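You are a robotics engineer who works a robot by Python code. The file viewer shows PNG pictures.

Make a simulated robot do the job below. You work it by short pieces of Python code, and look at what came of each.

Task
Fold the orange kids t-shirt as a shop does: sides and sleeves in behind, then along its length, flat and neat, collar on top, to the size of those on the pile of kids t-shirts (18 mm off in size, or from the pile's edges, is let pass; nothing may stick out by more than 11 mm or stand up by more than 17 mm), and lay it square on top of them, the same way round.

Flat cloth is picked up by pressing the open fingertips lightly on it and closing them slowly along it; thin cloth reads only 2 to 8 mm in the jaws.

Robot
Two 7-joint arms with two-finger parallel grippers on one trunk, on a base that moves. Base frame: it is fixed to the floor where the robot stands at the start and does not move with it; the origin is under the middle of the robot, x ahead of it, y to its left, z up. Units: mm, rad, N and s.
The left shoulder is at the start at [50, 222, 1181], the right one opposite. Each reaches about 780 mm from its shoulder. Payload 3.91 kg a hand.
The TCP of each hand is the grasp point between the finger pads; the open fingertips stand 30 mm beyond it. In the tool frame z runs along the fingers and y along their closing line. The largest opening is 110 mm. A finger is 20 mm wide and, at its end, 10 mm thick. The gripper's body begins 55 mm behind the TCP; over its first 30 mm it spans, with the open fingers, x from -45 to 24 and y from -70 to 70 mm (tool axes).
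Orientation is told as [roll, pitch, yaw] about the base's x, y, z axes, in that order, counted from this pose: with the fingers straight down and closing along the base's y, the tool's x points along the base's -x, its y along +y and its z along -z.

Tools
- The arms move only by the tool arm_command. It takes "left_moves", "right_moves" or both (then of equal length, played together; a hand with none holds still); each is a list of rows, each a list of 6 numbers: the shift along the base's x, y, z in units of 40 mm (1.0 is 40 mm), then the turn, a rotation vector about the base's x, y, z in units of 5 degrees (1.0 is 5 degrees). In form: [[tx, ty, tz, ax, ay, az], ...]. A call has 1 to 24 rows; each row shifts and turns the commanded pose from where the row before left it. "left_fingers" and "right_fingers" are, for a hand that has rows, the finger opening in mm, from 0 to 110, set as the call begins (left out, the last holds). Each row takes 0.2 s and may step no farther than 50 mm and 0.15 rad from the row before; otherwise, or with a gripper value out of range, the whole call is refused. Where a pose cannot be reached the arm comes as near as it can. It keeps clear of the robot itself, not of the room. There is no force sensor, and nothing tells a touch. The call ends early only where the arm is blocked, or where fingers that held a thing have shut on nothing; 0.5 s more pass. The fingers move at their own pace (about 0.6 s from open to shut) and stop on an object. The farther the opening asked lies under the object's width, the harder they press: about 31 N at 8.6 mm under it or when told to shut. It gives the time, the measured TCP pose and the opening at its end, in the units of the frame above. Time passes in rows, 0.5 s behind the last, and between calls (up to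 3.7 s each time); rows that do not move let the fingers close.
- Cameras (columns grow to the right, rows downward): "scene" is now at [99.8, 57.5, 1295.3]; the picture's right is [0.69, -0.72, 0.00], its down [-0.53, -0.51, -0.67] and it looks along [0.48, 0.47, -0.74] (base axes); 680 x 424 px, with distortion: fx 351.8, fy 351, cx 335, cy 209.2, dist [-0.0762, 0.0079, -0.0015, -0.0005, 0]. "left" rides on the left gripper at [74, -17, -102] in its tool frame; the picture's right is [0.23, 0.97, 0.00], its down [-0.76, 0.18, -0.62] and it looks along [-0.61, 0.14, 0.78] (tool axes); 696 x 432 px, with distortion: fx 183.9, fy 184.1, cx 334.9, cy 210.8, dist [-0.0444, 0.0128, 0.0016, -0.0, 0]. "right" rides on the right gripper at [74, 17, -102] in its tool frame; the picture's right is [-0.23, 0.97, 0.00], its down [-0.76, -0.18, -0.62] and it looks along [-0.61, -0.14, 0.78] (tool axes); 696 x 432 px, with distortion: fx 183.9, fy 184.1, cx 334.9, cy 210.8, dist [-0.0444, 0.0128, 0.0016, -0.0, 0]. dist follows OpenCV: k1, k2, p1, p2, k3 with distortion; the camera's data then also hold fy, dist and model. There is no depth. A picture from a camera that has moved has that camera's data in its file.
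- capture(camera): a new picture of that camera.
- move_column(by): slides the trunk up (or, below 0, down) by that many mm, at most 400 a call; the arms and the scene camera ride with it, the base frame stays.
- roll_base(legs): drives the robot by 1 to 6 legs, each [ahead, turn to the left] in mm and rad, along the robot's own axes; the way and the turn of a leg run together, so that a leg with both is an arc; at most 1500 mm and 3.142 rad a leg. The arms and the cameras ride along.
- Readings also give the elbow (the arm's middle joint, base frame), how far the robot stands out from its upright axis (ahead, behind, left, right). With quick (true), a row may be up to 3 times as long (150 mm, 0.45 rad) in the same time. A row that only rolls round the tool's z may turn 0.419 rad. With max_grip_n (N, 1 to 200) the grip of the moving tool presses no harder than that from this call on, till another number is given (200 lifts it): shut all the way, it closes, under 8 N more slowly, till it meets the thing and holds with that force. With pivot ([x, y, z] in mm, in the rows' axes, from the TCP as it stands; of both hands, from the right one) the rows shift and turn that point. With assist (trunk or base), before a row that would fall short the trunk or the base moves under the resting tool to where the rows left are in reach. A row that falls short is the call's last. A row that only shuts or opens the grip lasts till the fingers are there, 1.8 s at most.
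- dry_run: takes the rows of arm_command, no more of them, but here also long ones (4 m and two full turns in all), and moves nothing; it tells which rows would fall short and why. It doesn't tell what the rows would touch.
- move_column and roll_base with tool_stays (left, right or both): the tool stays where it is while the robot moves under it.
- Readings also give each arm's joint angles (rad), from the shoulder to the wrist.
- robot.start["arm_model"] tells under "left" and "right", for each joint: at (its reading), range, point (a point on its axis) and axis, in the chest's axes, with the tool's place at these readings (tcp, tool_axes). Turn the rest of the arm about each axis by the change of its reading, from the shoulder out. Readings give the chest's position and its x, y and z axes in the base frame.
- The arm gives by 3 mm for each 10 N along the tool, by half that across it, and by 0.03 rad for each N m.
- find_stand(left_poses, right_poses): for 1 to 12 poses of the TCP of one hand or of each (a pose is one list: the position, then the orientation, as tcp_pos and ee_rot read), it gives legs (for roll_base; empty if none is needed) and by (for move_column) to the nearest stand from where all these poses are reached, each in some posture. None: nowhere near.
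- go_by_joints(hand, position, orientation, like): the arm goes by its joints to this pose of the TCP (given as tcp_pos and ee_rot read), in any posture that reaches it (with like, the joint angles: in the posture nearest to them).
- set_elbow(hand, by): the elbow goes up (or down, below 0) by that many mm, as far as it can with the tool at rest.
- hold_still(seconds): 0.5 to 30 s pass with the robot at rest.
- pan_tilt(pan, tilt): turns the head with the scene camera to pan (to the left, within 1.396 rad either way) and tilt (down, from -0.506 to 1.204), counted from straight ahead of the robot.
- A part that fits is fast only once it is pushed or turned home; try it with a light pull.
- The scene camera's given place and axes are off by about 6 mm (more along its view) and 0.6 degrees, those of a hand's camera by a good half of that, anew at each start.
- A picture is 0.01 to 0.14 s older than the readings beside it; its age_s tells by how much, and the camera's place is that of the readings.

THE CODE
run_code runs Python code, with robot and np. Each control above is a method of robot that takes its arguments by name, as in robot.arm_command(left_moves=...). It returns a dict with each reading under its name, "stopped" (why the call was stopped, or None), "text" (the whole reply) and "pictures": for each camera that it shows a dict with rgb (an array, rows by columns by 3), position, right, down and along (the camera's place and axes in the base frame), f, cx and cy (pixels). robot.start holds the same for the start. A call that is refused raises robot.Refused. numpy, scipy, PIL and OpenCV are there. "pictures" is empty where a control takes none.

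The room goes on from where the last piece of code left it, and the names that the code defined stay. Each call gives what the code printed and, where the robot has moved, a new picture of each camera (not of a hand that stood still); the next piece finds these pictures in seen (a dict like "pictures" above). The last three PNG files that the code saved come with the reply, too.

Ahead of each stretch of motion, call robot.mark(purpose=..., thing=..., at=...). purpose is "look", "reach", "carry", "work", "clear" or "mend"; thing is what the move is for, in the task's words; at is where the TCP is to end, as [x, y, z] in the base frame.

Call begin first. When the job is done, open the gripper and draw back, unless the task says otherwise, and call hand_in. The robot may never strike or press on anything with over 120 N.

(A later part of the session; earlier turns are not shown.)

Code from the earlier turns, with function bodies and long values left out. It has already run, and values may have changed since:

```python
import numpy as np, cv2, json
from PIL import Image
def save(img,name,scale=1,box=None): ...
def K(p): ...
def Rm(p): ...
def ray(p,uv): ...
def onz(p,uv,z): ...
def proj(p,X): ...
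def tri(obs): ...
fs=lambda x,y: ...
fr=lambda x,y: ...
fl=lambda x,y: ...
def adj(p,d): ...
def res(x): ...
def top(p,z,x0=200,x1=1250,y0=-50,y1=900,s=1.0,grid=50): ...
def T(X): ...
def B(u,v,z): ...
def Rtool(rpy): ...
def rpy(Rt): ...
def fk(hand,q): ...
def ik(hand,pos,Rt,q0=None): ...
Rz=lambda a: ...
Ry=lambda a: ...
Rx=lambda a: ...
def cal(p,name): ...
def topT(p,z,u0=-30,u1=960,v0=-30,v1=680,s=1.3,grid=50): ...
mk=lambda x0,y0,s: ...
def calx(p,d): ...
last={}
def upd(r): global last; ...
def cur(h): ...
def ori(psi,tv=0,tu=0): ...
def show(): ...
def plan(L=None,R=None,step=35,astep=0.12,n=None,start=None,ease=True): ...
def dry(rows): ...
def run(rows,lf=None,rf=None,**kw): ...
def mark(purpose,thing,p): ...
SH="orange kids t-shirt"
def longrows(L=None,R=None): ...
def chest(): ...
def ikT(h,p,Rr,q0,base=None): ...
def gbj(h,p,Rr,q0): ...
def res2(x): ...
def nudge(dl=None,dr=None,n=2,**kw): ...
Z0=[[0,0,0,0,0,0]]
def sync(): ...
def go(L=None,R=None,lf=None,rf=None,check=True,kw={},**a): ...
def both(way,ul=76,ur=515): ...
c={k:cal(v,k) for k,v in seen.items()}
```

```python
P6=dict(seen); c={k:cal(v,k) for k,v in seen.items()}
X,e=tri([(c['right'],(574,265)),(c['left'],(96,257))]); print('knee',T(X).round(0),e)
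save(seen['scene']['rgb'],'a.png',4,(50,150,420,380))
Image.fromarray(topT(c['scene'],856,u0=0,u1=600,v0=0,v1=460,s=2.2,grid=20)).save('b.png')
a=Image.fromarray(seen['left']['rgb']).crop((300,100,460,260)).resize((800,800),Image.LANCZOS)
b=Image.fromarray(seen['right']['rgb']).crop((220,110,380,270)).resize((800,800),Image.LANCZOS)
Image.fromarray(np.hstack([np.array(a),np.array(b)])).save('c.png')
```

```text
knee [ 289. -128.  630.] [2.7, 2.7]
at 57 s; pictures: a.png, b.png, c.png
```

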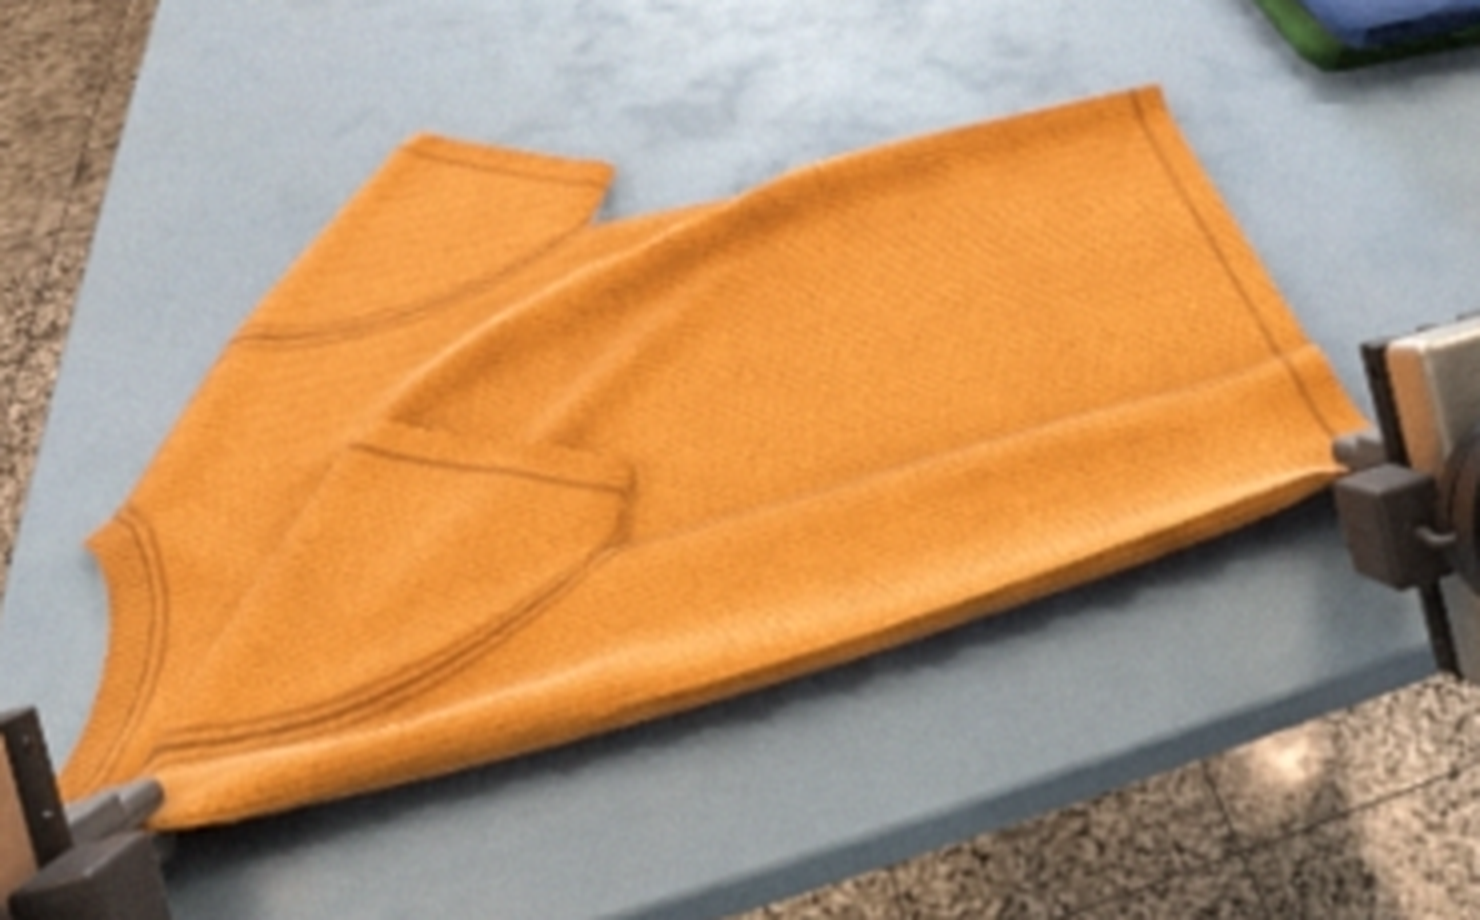

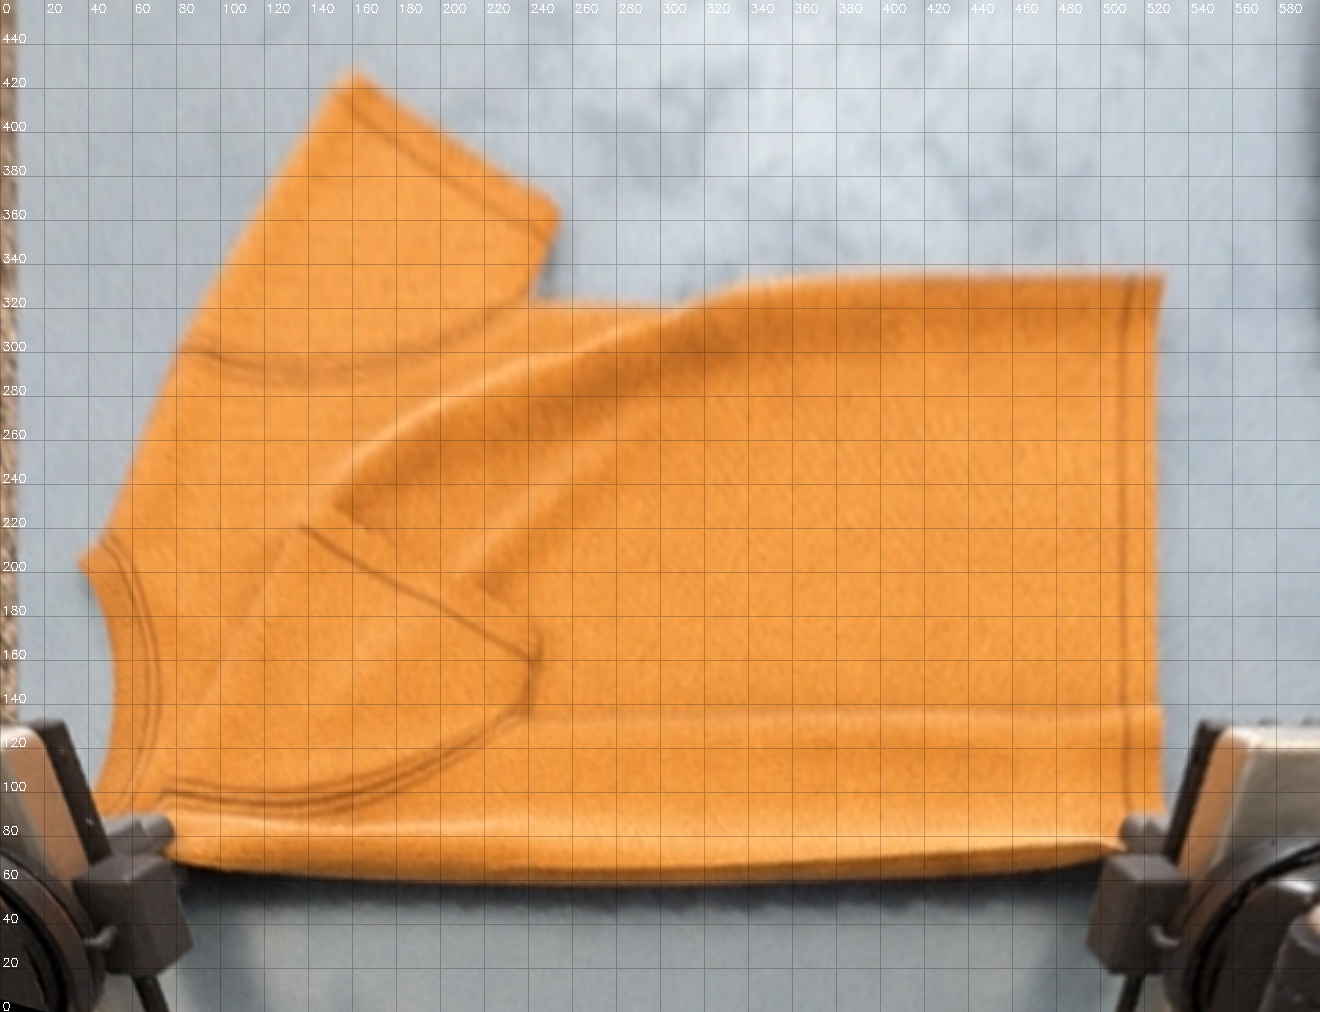

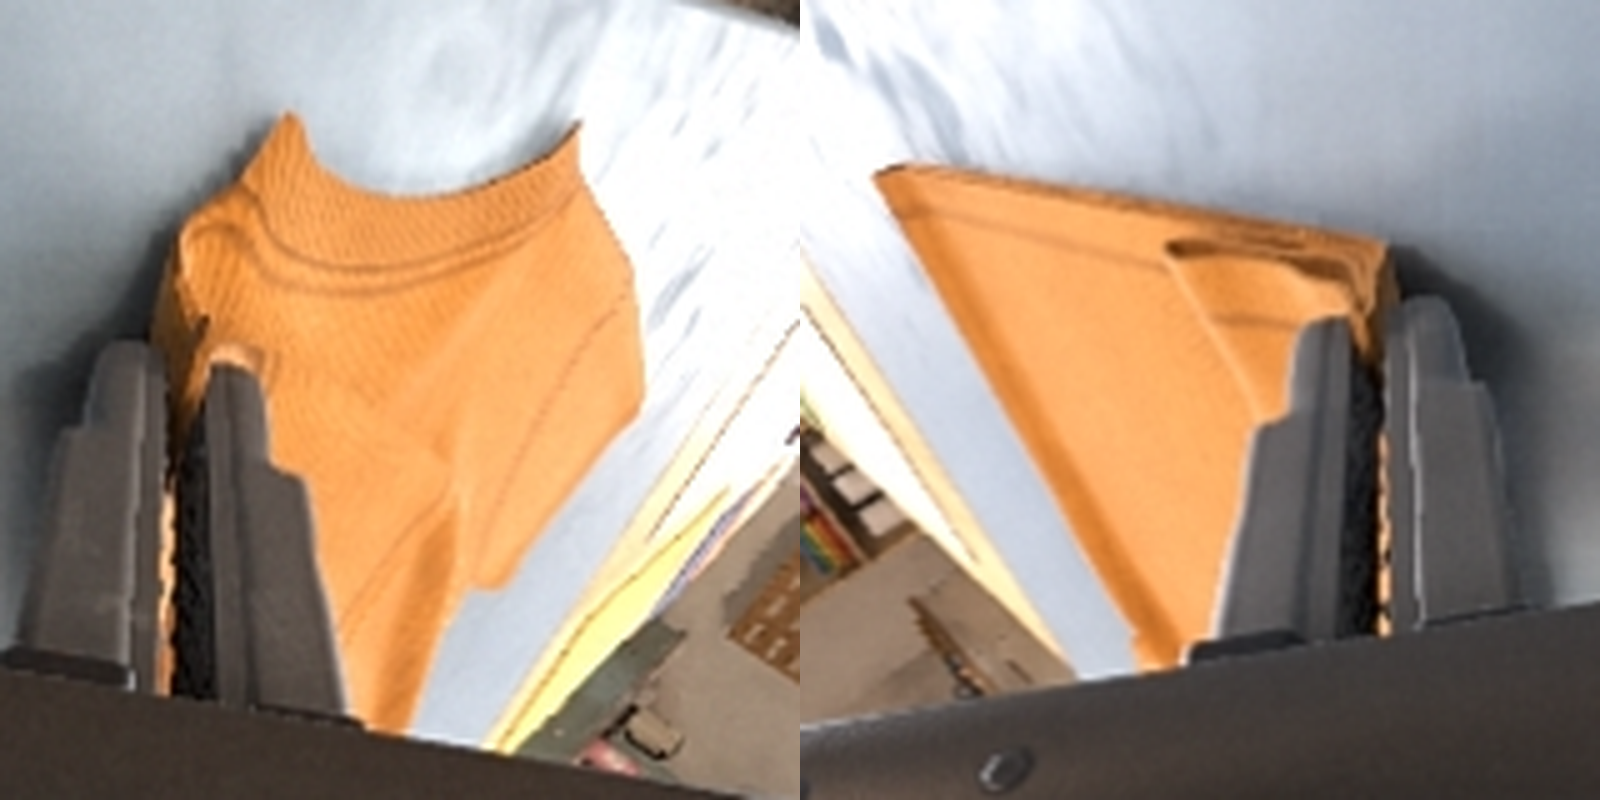

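```python
mark("clear",SH,(515,60,985))
go(**both([(49,890,45)]),lf=22,rf=22,n=2,check=False)
go(**both([(22,906,40),(15,945,22),(60,985,5)]),step=18); show()
```

```text
dry(10): every row is in reach
left [ 76.2  60.  984.8] z [ 0.    0.08 -1.  ] x [-1.  0.  0.] w 22.3 q [ 1.56  0.98 -1.58  2.06  1.48 -1.51 -0.49] el [-170. -108. 1179.]
right [514.9  60.2 985.3] z [-0.    0.09 -1.  ] x [ 1.  0. -0.] w 22.1 q [ 1.58  1.01 -1.61  2.05  1.49 -1.5  -0.53] el [ 753. -121. 1182.]
base [ 287.4 -341.7] 89.6 chest z 1180.4 t 60.4
at 60 s; pictures: scene, right, left
```

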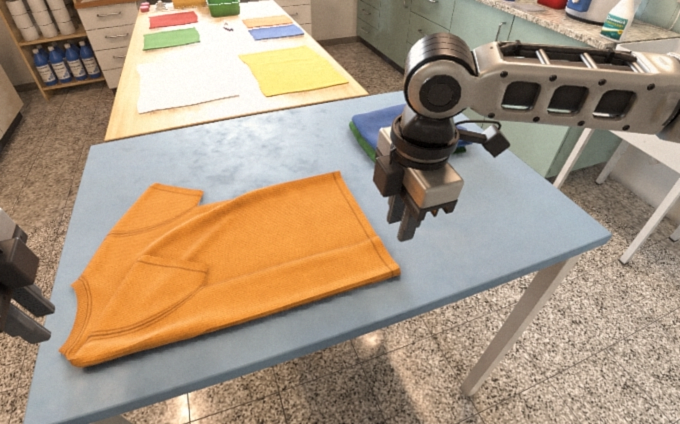

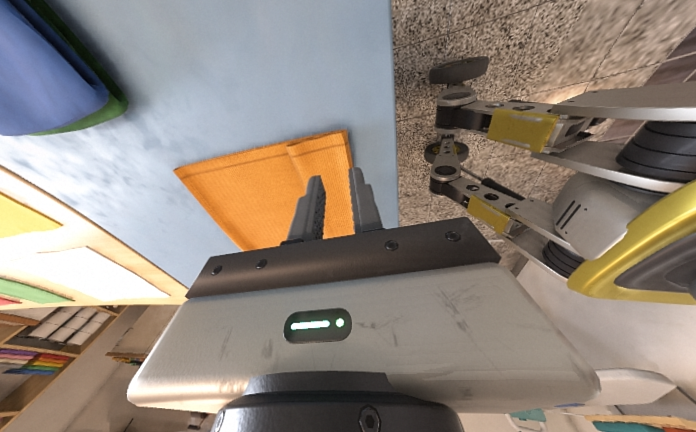

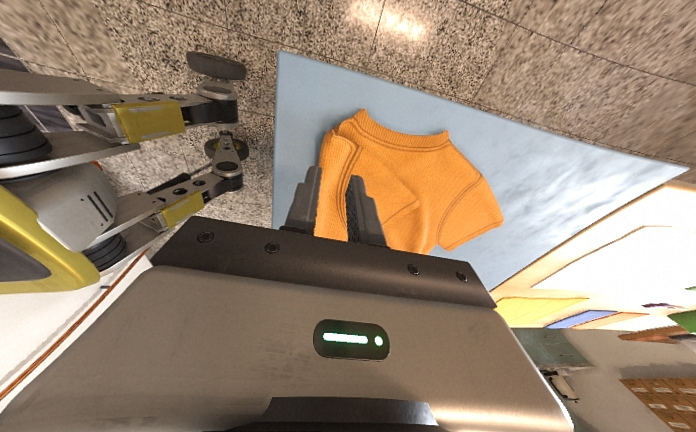

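```python
P7=dict(seen); c={k:cal(v,k) for k,v in seen.items()}
Image.fromarray(topT(c['scene'],855,u0=0,u1=600,v0=0,v1=460,s=2.2,grid=20)).save('a.png')
Image.fromarray(np.hstack([topT(c['left'],855,u0=0,u1=300,v0=0,v1=460,s=2.2,grid=20),topT(c['right'],855,u0=300,u1=600,v0=0,v1=460,s=2.2,grid=20)])).save('b.png')
```

```text
at 60 s; pictures: a.png, b.png
```

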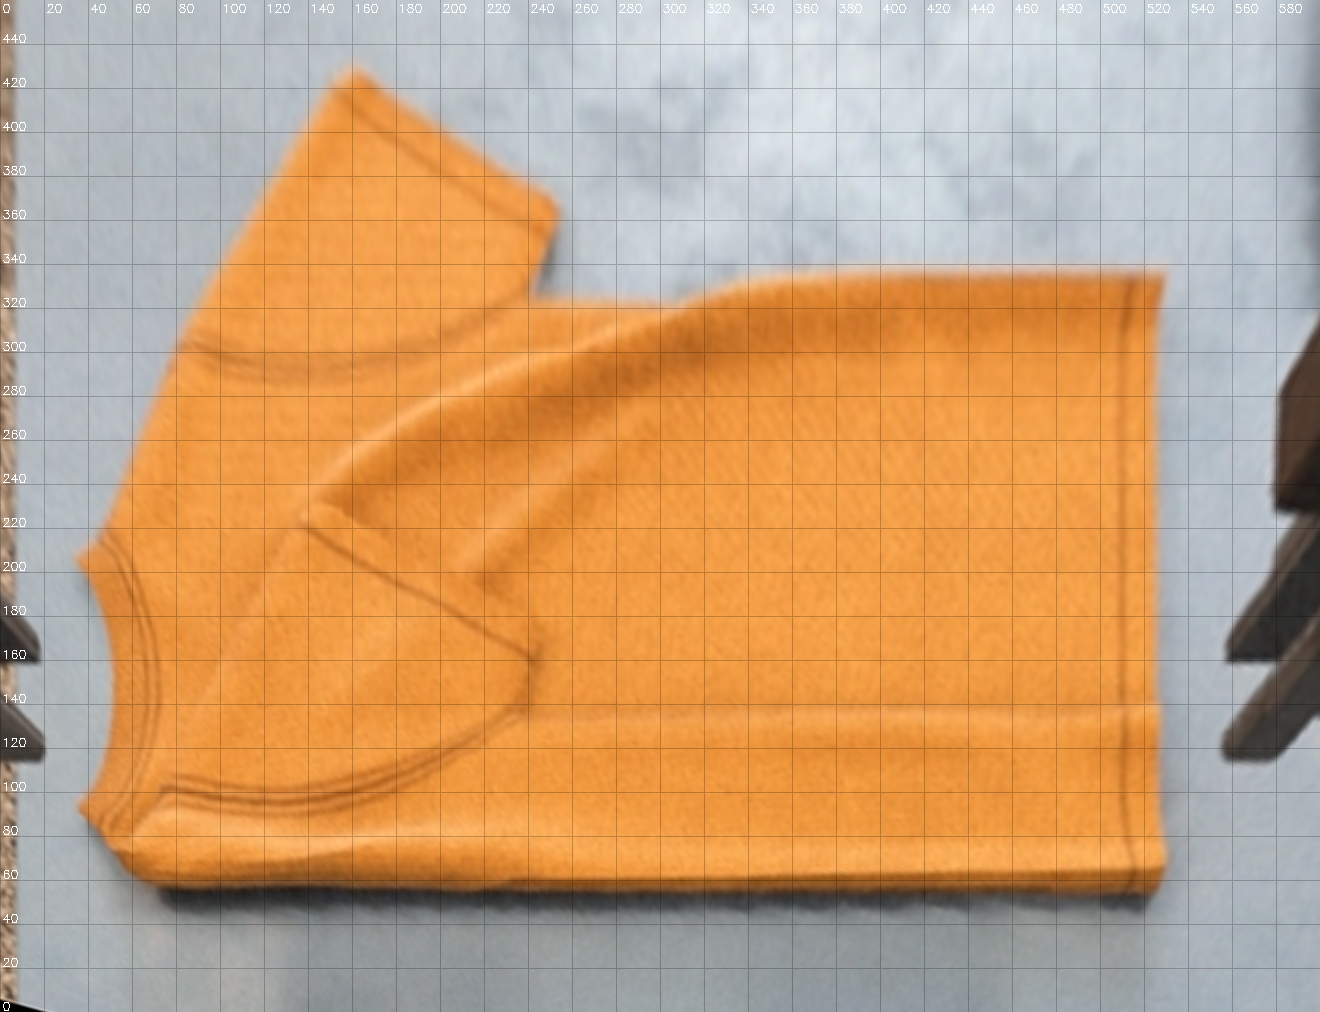

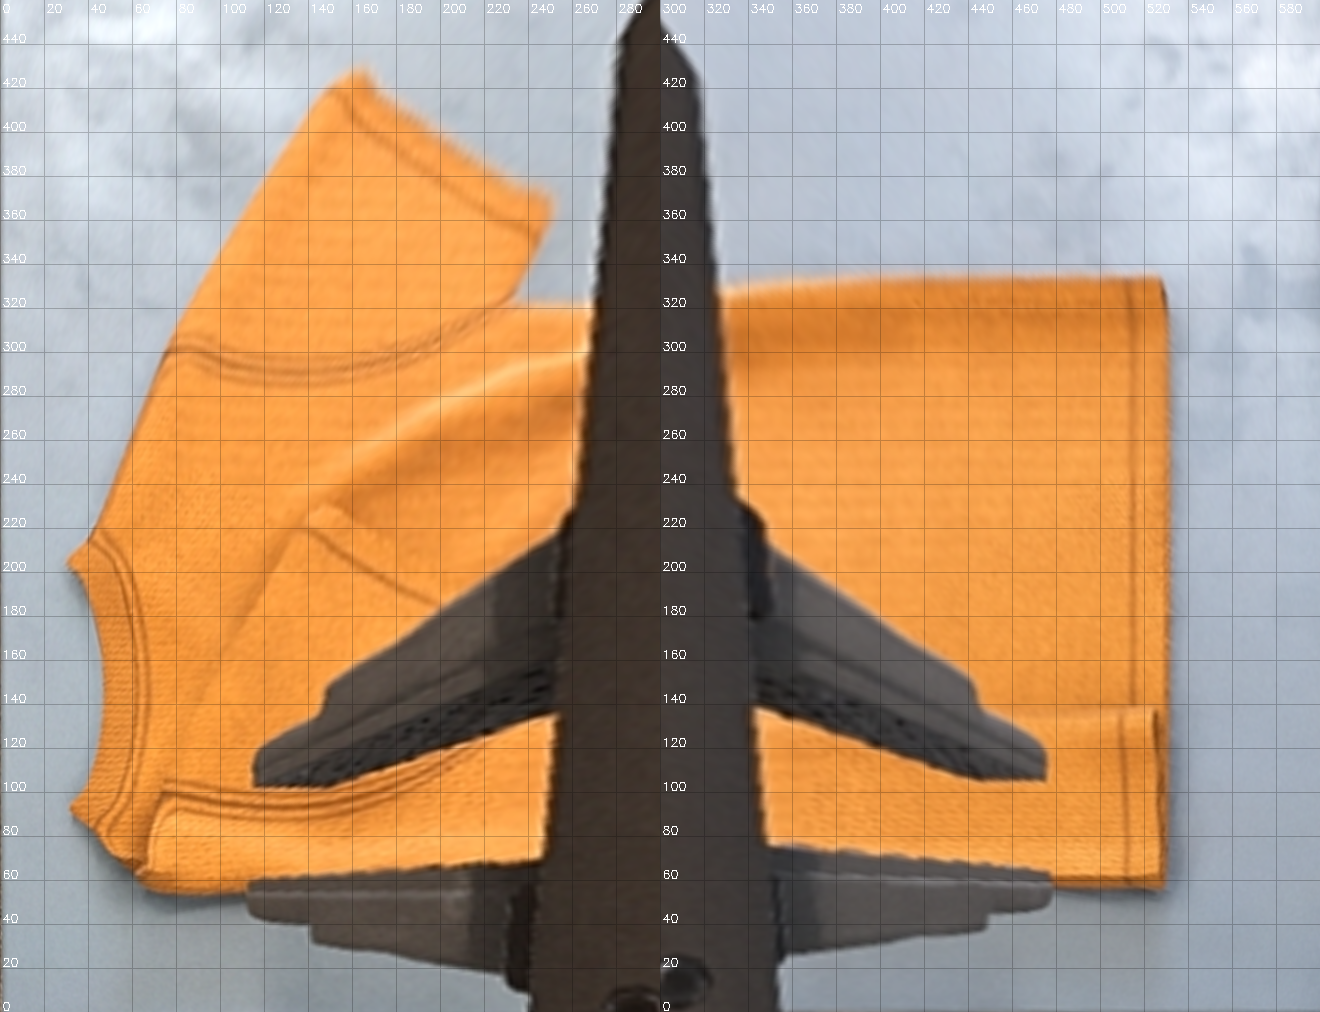

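```python
for vr in (-210,-220,-230):
    print(vr)
    q=last['left_joint angles']
    for p,t in [((162,394,882),0),((162,250,975),10),((162,105,897),30),((162,105,897),38),((162,105,897),45),((162,78,915),30)]:
        q,e,el=ikT('left',p,ori(0,t),q,base=(287,vr,90)); print(' ',p,t,q.round(2),round(e,1),el.round(0))
```

```text
-210
  (162, 394, 882) 0 [ 1.38  0.11 -1.57  0.58  1.49 -1.4  -1.1 ] 0.0 [  51.  132. 1124.]
  (162, 250, 975) 10 [ 1.48  0.64 -1.52  1.83  1.34 -1.52 -0.39] 0.0 [ -97.   90. 1159.]
  (162, 105, 897) 30 [ 1.15  0.75 -1.76  2.48  0.49 -1.64  0.19] 0.0 [-123.   50. 1083.]
  (162, 105, 897) 38 [ 1.07  0.73 -1.79  2.49  0.26 -1.71  0.2 ] 2.3 [-119.   43. 1064.]
  (162, 105, 897) 45 [ 0.86  0.74 -1.71  2.49 -0.02 -1.76  0.1 ] 3.4 [-121.   15. 1027.]
  (162, 78, 915) 30 [ 1.35  0.62 -1.9   2.49  0.65 -1.67  0.38] 20.7 [ -93.   85. 1118.]
-220
  (162, 394, 882) 0 [ 1.38  0.02 -1.58  0.38  1.51 -1.39 -1.2 ] 0.0 [  79.  123. 1125.]
  (162, 250, 975) 10 [ 1.48  0.63 -1.52  1.78  1.34 -1.51 -0.41] 0.0 [ -93.   82. 1160.]
  (162, 105, 897) 30 [ 1.16  0.75 -1.74  2.45  0.51 -1.61  0.17] 0.0 [-124.   40. 1086.]
  (162, 105, 897) 38 [ 1.12  0.74 -1.82  2.48  0.29 -1.67  0.22] 0.0 [-121.   38. 1075.]
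  (162, 105, 897) 45 [ 1.09  0.72 -1.9   2.48  0.09 -1.72  0.26] 0.0 [-117.   37. 1066.]
  (162, 78, 915) 30 [ 1.35  0.66 -1.89  2.49  0.64 -1.64  0.34] 14.6 [-102.   69. 1120.]
-230
  (162, 394, 882) 0 [ 1.37 -0.1  -1.41  0.14  1.37 -1.39 -1.33] 3.8 [ 114.  109. 1126.]
  (162, 250, 975) 10 [ 1.37  0.6  -1.38  1.74  1.27 -1.6  -0.47] 0.0 [ -87.   73. 1134.]
  (162, 105, 897) 30 [ 1.04  0.76 -1.6   2.42  0.5  -1.63  0.06] 0.0 [-127.   17. 1065.]
  (162, 105, 897) 38 [ 1.01  0.76 -1.68  2.45  0.27 -1.66  0.11] 0.0 [-126.   13. 1056.]
  (162, 105, 897) 45 [ 0.98  0.75 -1.75  2.46  0.07 -1.69  0.14] 0.0 [-124.    9. 1048.]
  (162, 78, 915) 30 [ 1.18  0.72 -1.71  2.49  0.58 -1.69  0.2 ] 8.2 [-117.   38. 1087.]
at 60 s; pictures: none, as the robot has not moved
```

```python
mark("reach",SH,(513,302,882))
upd(robot.roll_base(legs=[[122,0]])); sync(); show()
go(L=[((150,360,960),ori(0)),((162,392,925),ori(0))],R=[((513,285,955),ori(180)),((513,300,925),ori(180))],lf=32,rf=32,step=32); show()
c={k:cal(v,k) for k,v in seen.items()}
c={k:cal(v,k) for k,v in last['pictures'].items()}; print(list(c))
Image.fromarray(np.hstack([topT(c['left'],855,u0=60,u1=280,v0=240,v1=460,s=3,grid=20),topT(c['right'],855,u0=400,u1=600,v0=180,v1=400,s=3,grid=20)])).save('b.png')
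```

```text
left [ 76.7 182.1 984.3] z [ 0.    0.09 -1.  ] x [-1.  0. -0.] w 22.3 q [ 1.56  0.98 -1.59  2.06  1.48 -1.51 -0.49] el [-169.   13. 1179.]
right [515.7 182.2 984.3] z [-0.    0.09 -1.  ] x [ 1.  0. -0.] w 22.1 q [ 1.58  1.01 -1.61  2.05  1.49 -1.5  -0.53] el [7.540e+02 1.000e+00 1.182e+03]
base [ 287.6 -219.4] 89.7 chest z 1180.4 t 61.9
dry(9): every row is in reach
left [161.4 392.2 925.5] z [ 0.  0. -1.] x [-1. -0.  0.] w 32.2 q [ 1.46  0.12 -1.59  0.57  1.54 -1.47 -1.11] el [  52.  127. 1146.]
right [512.4 300.1 925.3] z [-0.  0. -1.] x [ 1.  0. -0.] w 32.0 q [ 1.48  0.68 -1.64  1.39  1.52 -1.44 -0.86] el [ 684.   71. 1155.]
base [ 287.6 -218.9] 89.7 chest z 1177.8 t 64.2
[]
Traceback (most recent call last):
  File "code29", line 7, in <module>
    Image.fromarray(np.hstack([topT(c['left'],855,u0=60,u1=280,v0=240,v1=460,s=3,grid=20),topT(c['right'],855,u0=400,u1=600,v0=180,v1=400,s=3,grid=20)])).save('b.png')
                                    ~^^^^^^^^
KeyError: 'left'
at 64 s; pictures: scene, right, left
```

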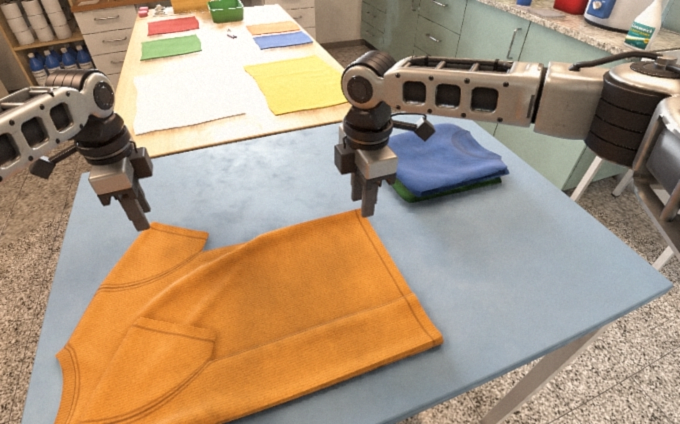

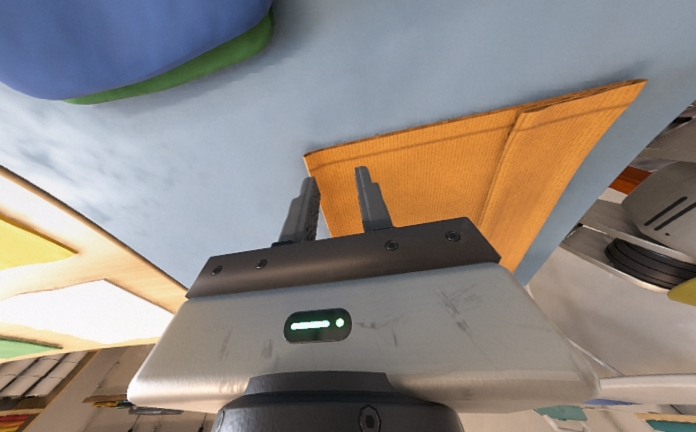

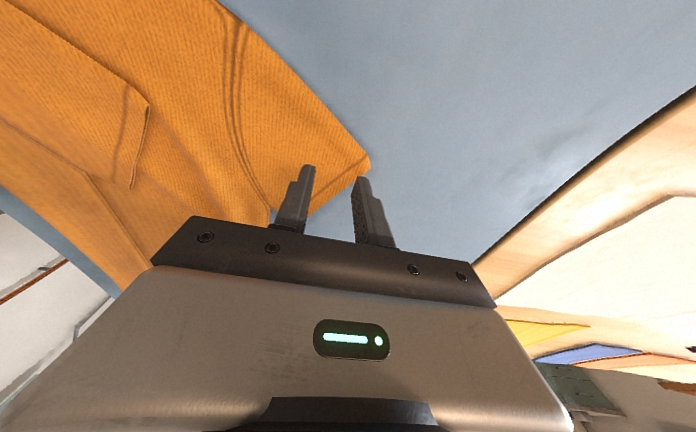

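```python
c={k:cal(v,k) for k,v in seen.items()}
Image.fromarray(np.hstack([topT(c['left'],855,u0=60,u1=280,v0=240,v1=460,s=3,grid=20),topT(c['right'],855,u0=400,u1=600,v0=180,v1=400,s=3,grid=20)])).save('b.png')
save(seen['right']['rgb'],'a.png',4,(280,60,660,230))
```

```text
at 64 s; pictures: b.png, a.png
```

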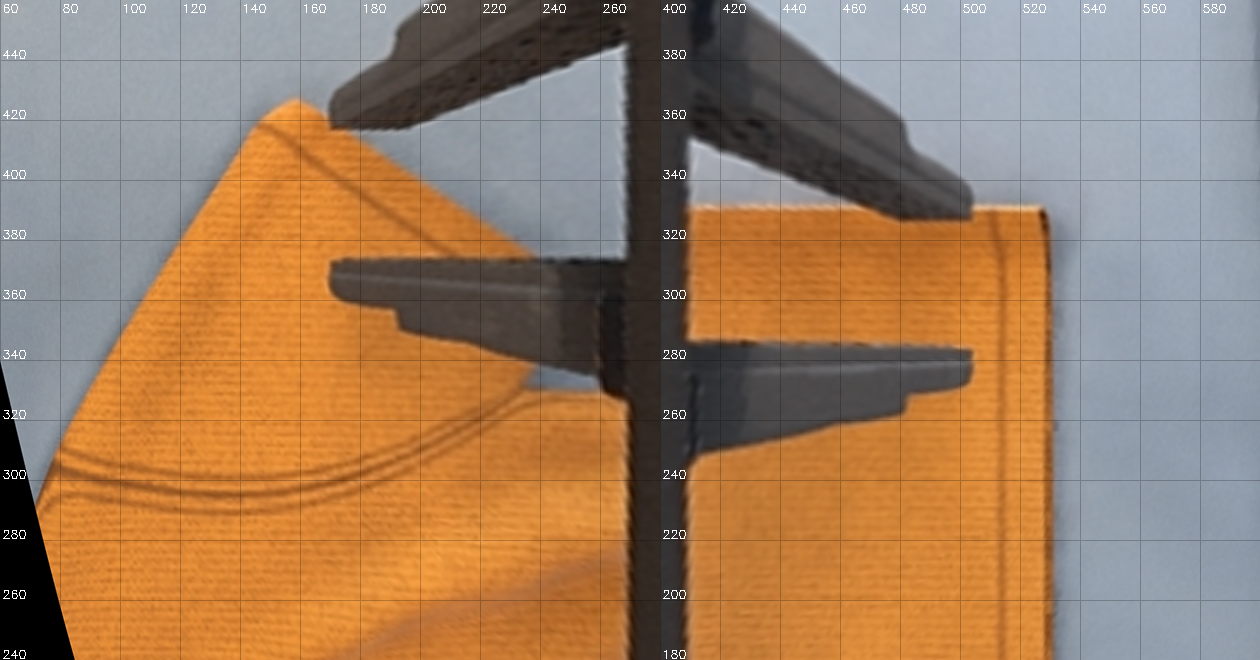

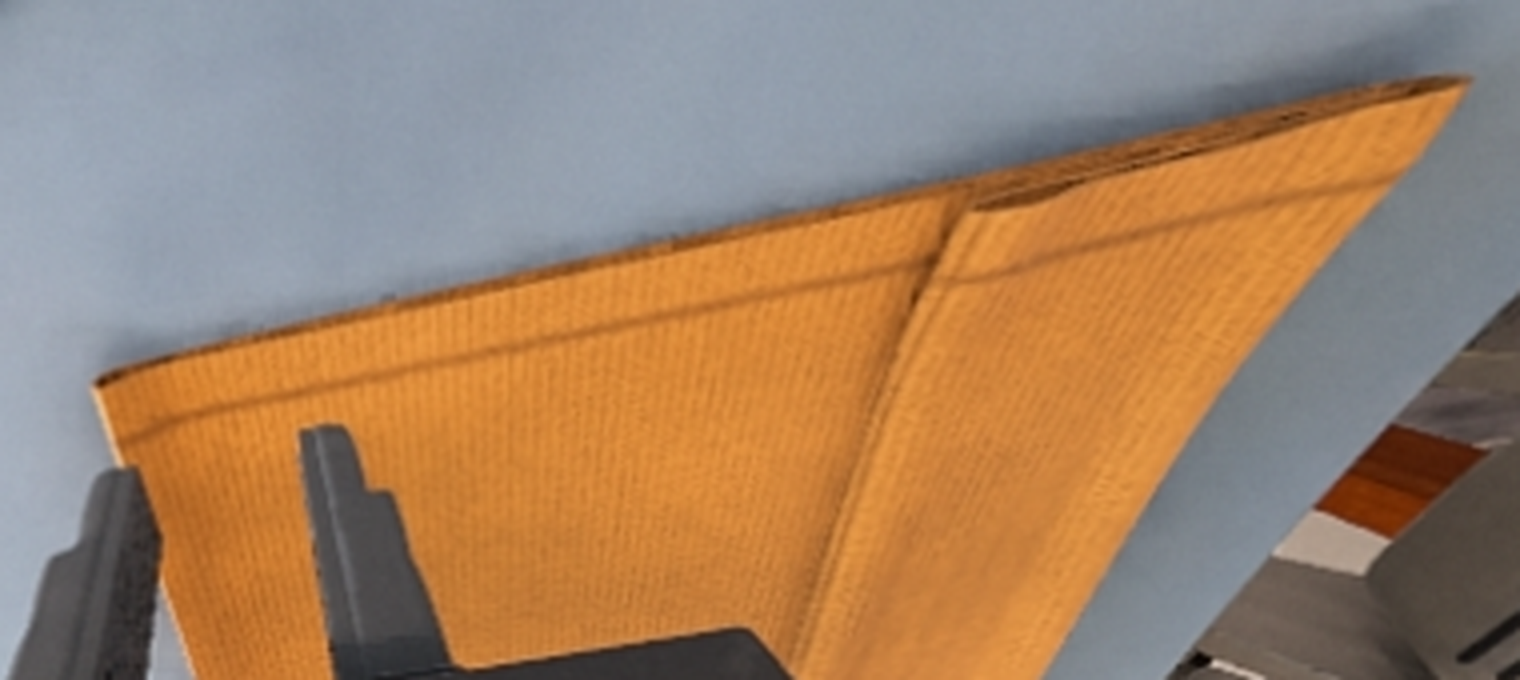

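```python
go(L=[((160,393,880),None)],R=[((513,302,880.5),None)],step=14); show()
mark("work",SH,(513,302,882))
for w in (17,0):
    upd(robot.arm_command(left_moves=Z0,right_moves=Z0,left_fingers=w,right_fingers=w))
    print(last['left_grip_width'],last['right_grip_width'],cur('left')[0].round(1),cur('right')[0].round(1))
```

```text
dry(4): every row is in reach
left [160.1 393.4 882.5] z [-0.  0. -1.] x [-1. -0.  0.] w 32.2 q [ 1.39  0.06 -1.58  0.44  1.51 -1.39 -1.18] el [  70.  124. 1123.]
right [513.1 302.4 883.1] z [ 0.    0.01 -1.  ] x [1. 0. 0.] w 32.0 q [ 1.4   0.65 -1.65  1.33  1.48 -1.36 -0.88] el [ 676.   73. 1134.]
base [ 287.6 -218.9] 89.7 chest z 1178.0 t 65.4
16.6 16.3 [160.1 393.4 882.5] [512.9 302.6 883.2]
2.1 3.0 [160.4 393.5 882.6] [512.8 302.7 883.2]
at 67 s; pictures: scene, right, left
```

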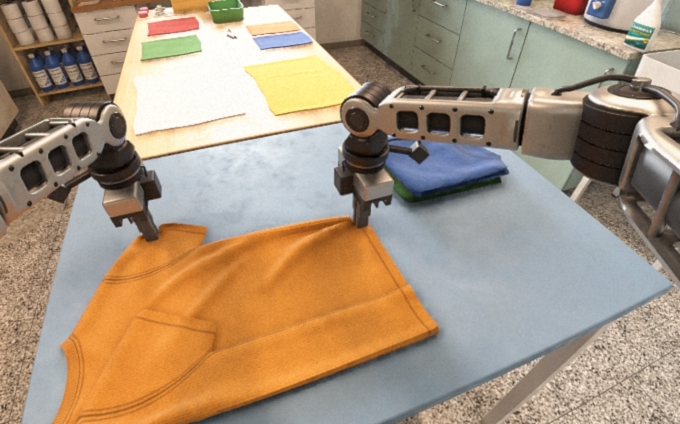

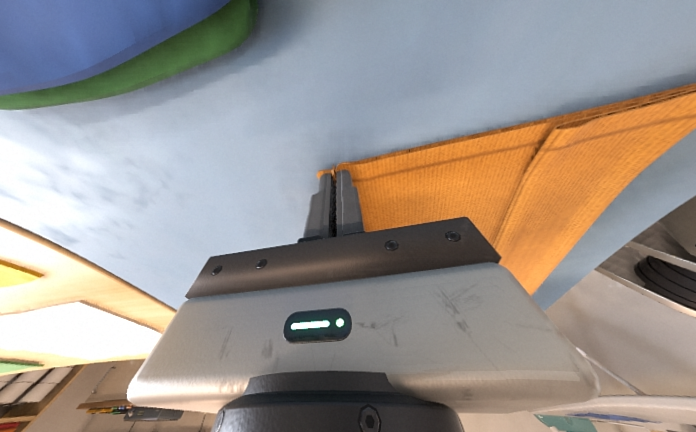

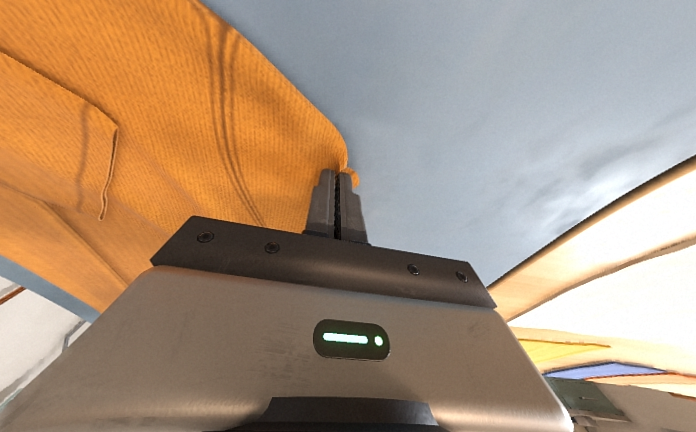

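```python
c={k:cal(v,k) for k,v in seen.items()}
Image.fromarray(topT(c['scene'],855,u0=0,u1=600,v0=0,v1=460,s=2.2,grid=20)).save('a.png')
def pair(l,r,name,s=6):
    a=Image.fromarray(seen['left']['rgb']).crop(l); b=Image.fromarray(seen['right']['rgb']).crop(r)
    a=a.resize((a.width*s,a.height*s),Image.LANCZOS); b=b.resize((b.width*s,b.height*s),Image.LANCZOS)
    Image.fromarray(np.hstack([np.array(a),np.array(b)])).save(name)
pair((290,130,390,230),(290,130,390,230),'b.png',8)
```

```text
at 67 s; pictures: a.png, b.png
```

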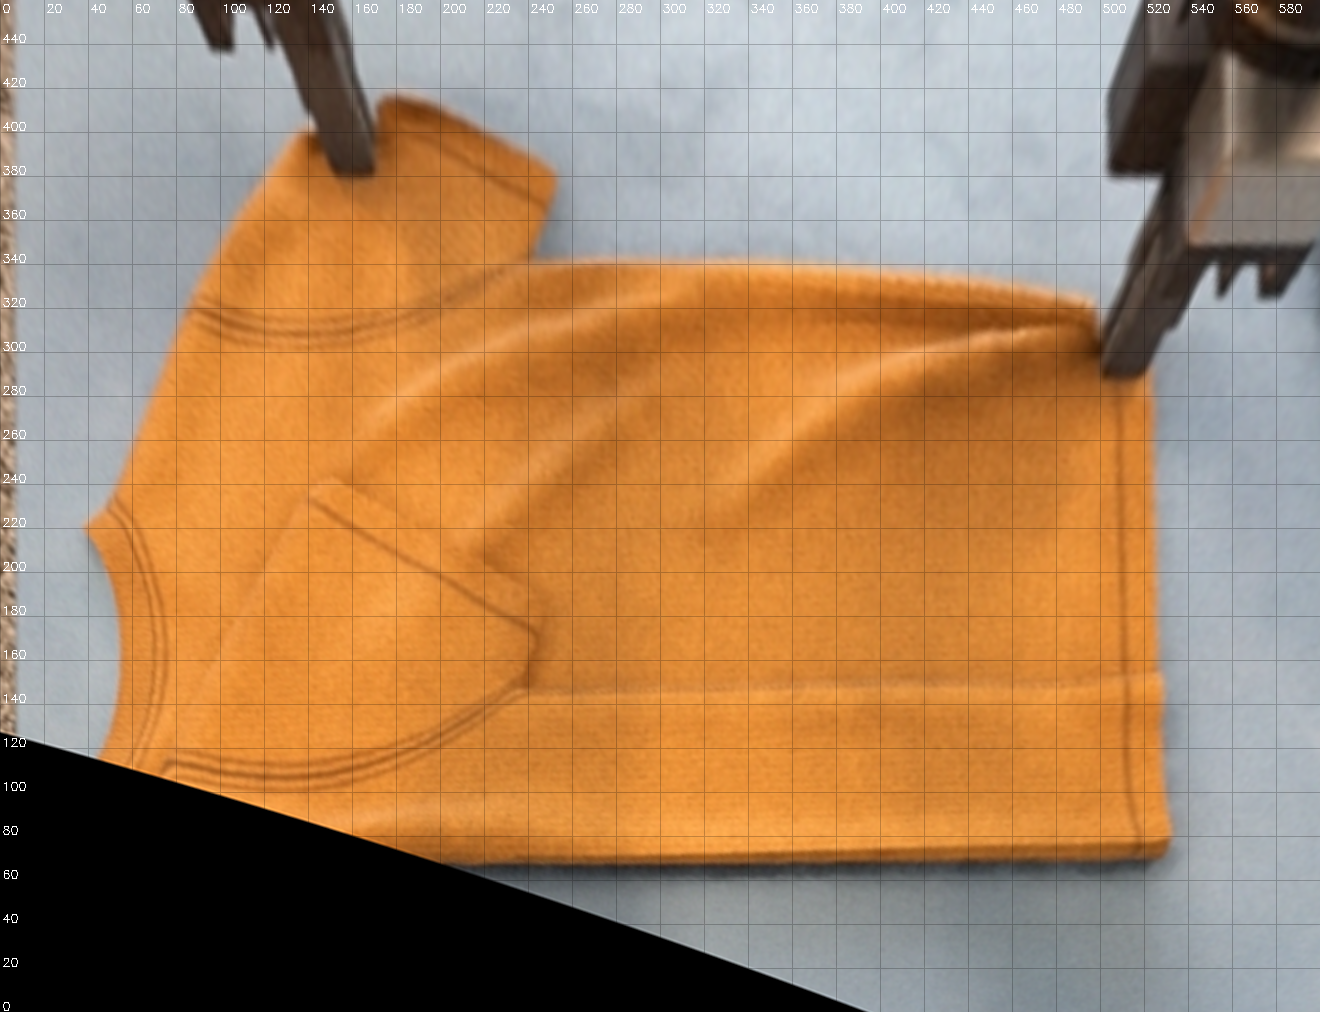

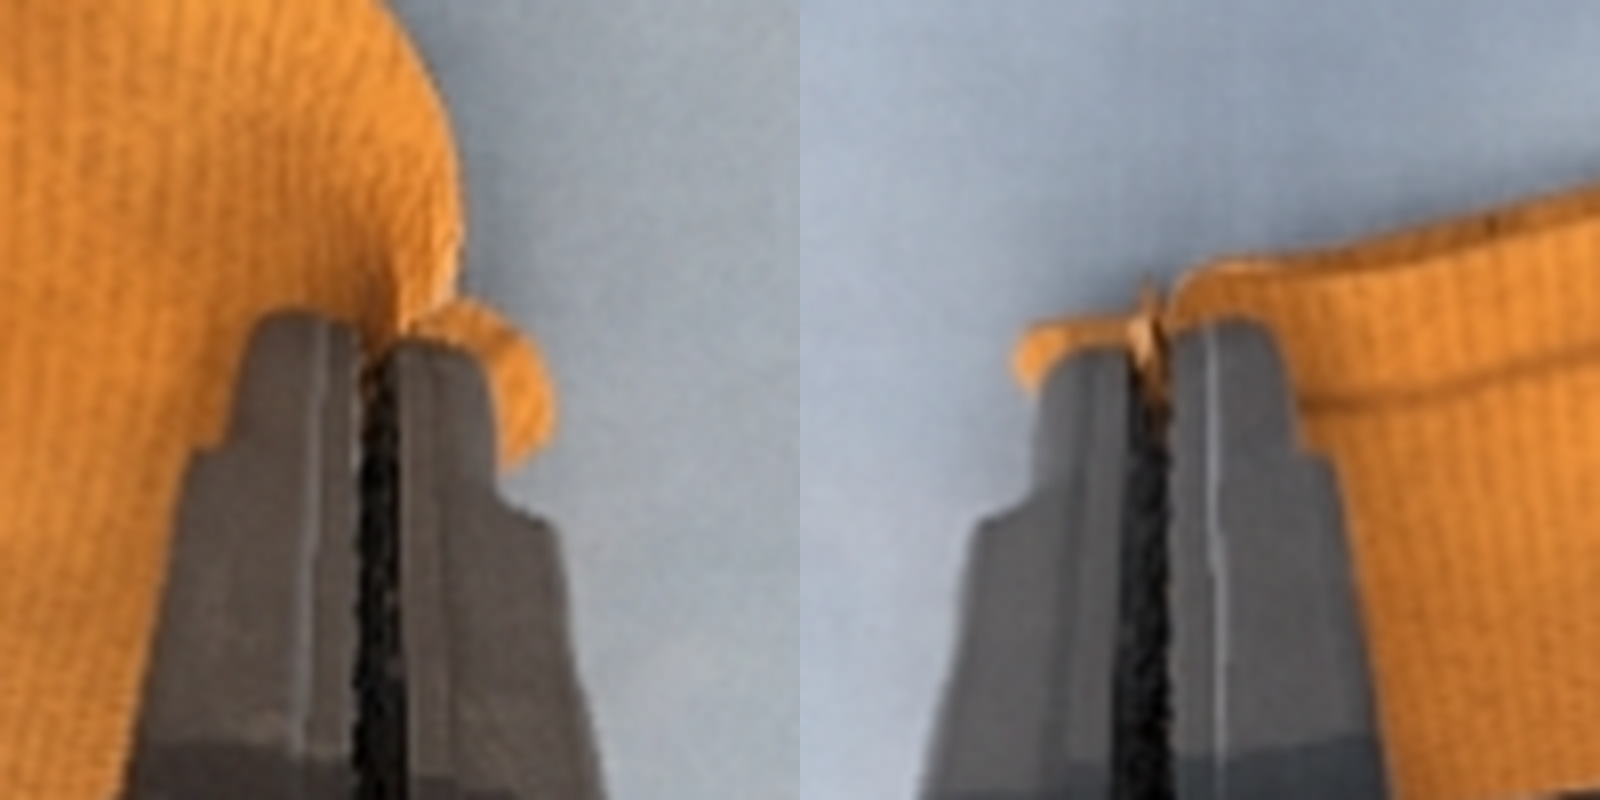

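```python
def tip2tcp(p,Rr): return np.array(p,float)-30*Rr[:,2]
sl=[(372,905),(320,955),(253,972),(190,950),(148,905),(134,880)]
hm=[(294,873),(277,892),(255,899),(237,892),(228,881),(225,874)]
tl=[0,5,15,27,36,40]
Lw=[(tip2tcp((160,v,z),ori(0,t)),ori(0,t)) for (v,z),t in zip(sl,tl)]
Rw=[(tip2tcp((513,v,z),ori(180,t)),ori(180,t)) for (v,z),t in zip(hm,tl)]
mark("work",SH,Lw[-1][0])
print(go(L=Lw,R=Rw,step=19)); show()
```

```text
dry(24): every row is in reach
True
left [160.2 114.6 903.8] z [ 0.    0.64 -0.77] x [-1. -0. -0.] w 2.1 q [ 1.29  0.73 -1.96  2.48  0.32 -1.62  0.33] el [-116.   55. 1108.]
right [512.7 206.1 897.1] z [-0.    0.64 -0.77] x [ 1. -0. -0.] w 2.8 q [ 1.25  1.09 -1.77  2.24  0.42 -1.14 -0.09] el [ 767.  -25. 1127.]
base [ 289.1 -221.5] 89.8 chest z 1179.8 t 72.4
at 72 s; pictures: scene, right, left
```

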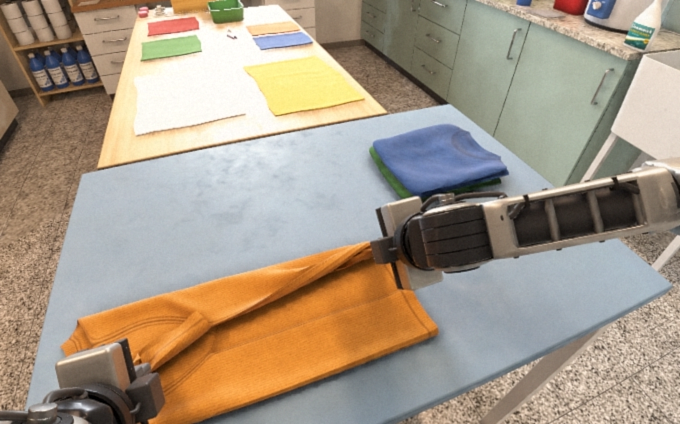

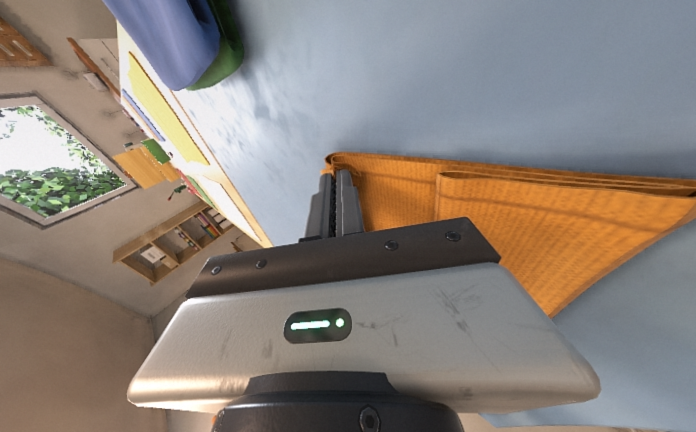

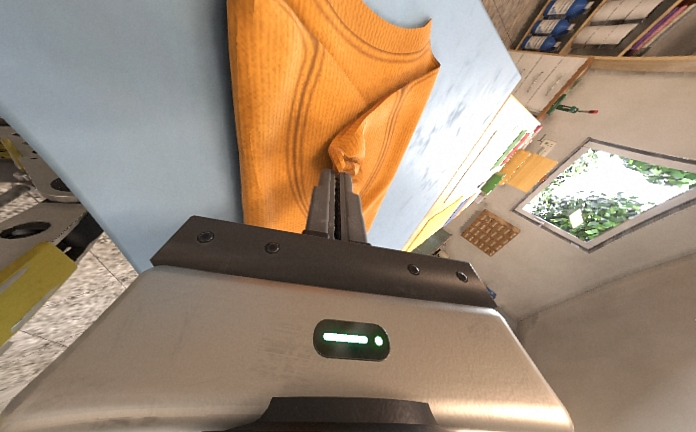

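```python
c={k:cal(v,k) for k,v in seen.items()}
Image.fromarray(topT(c['scene'],860,u0=0,u1=600,v0=0,v1=340,s=2.2,grid=20)).save('a.png')
pair((280,0,460,230),(290,100,470,330),'b.png',4)
save(seen['scene']['rgb'],'c.png',3.5,(50,210,450,424))
```

```text
at 72 s; pictures: a.png, b.png, c.png
```

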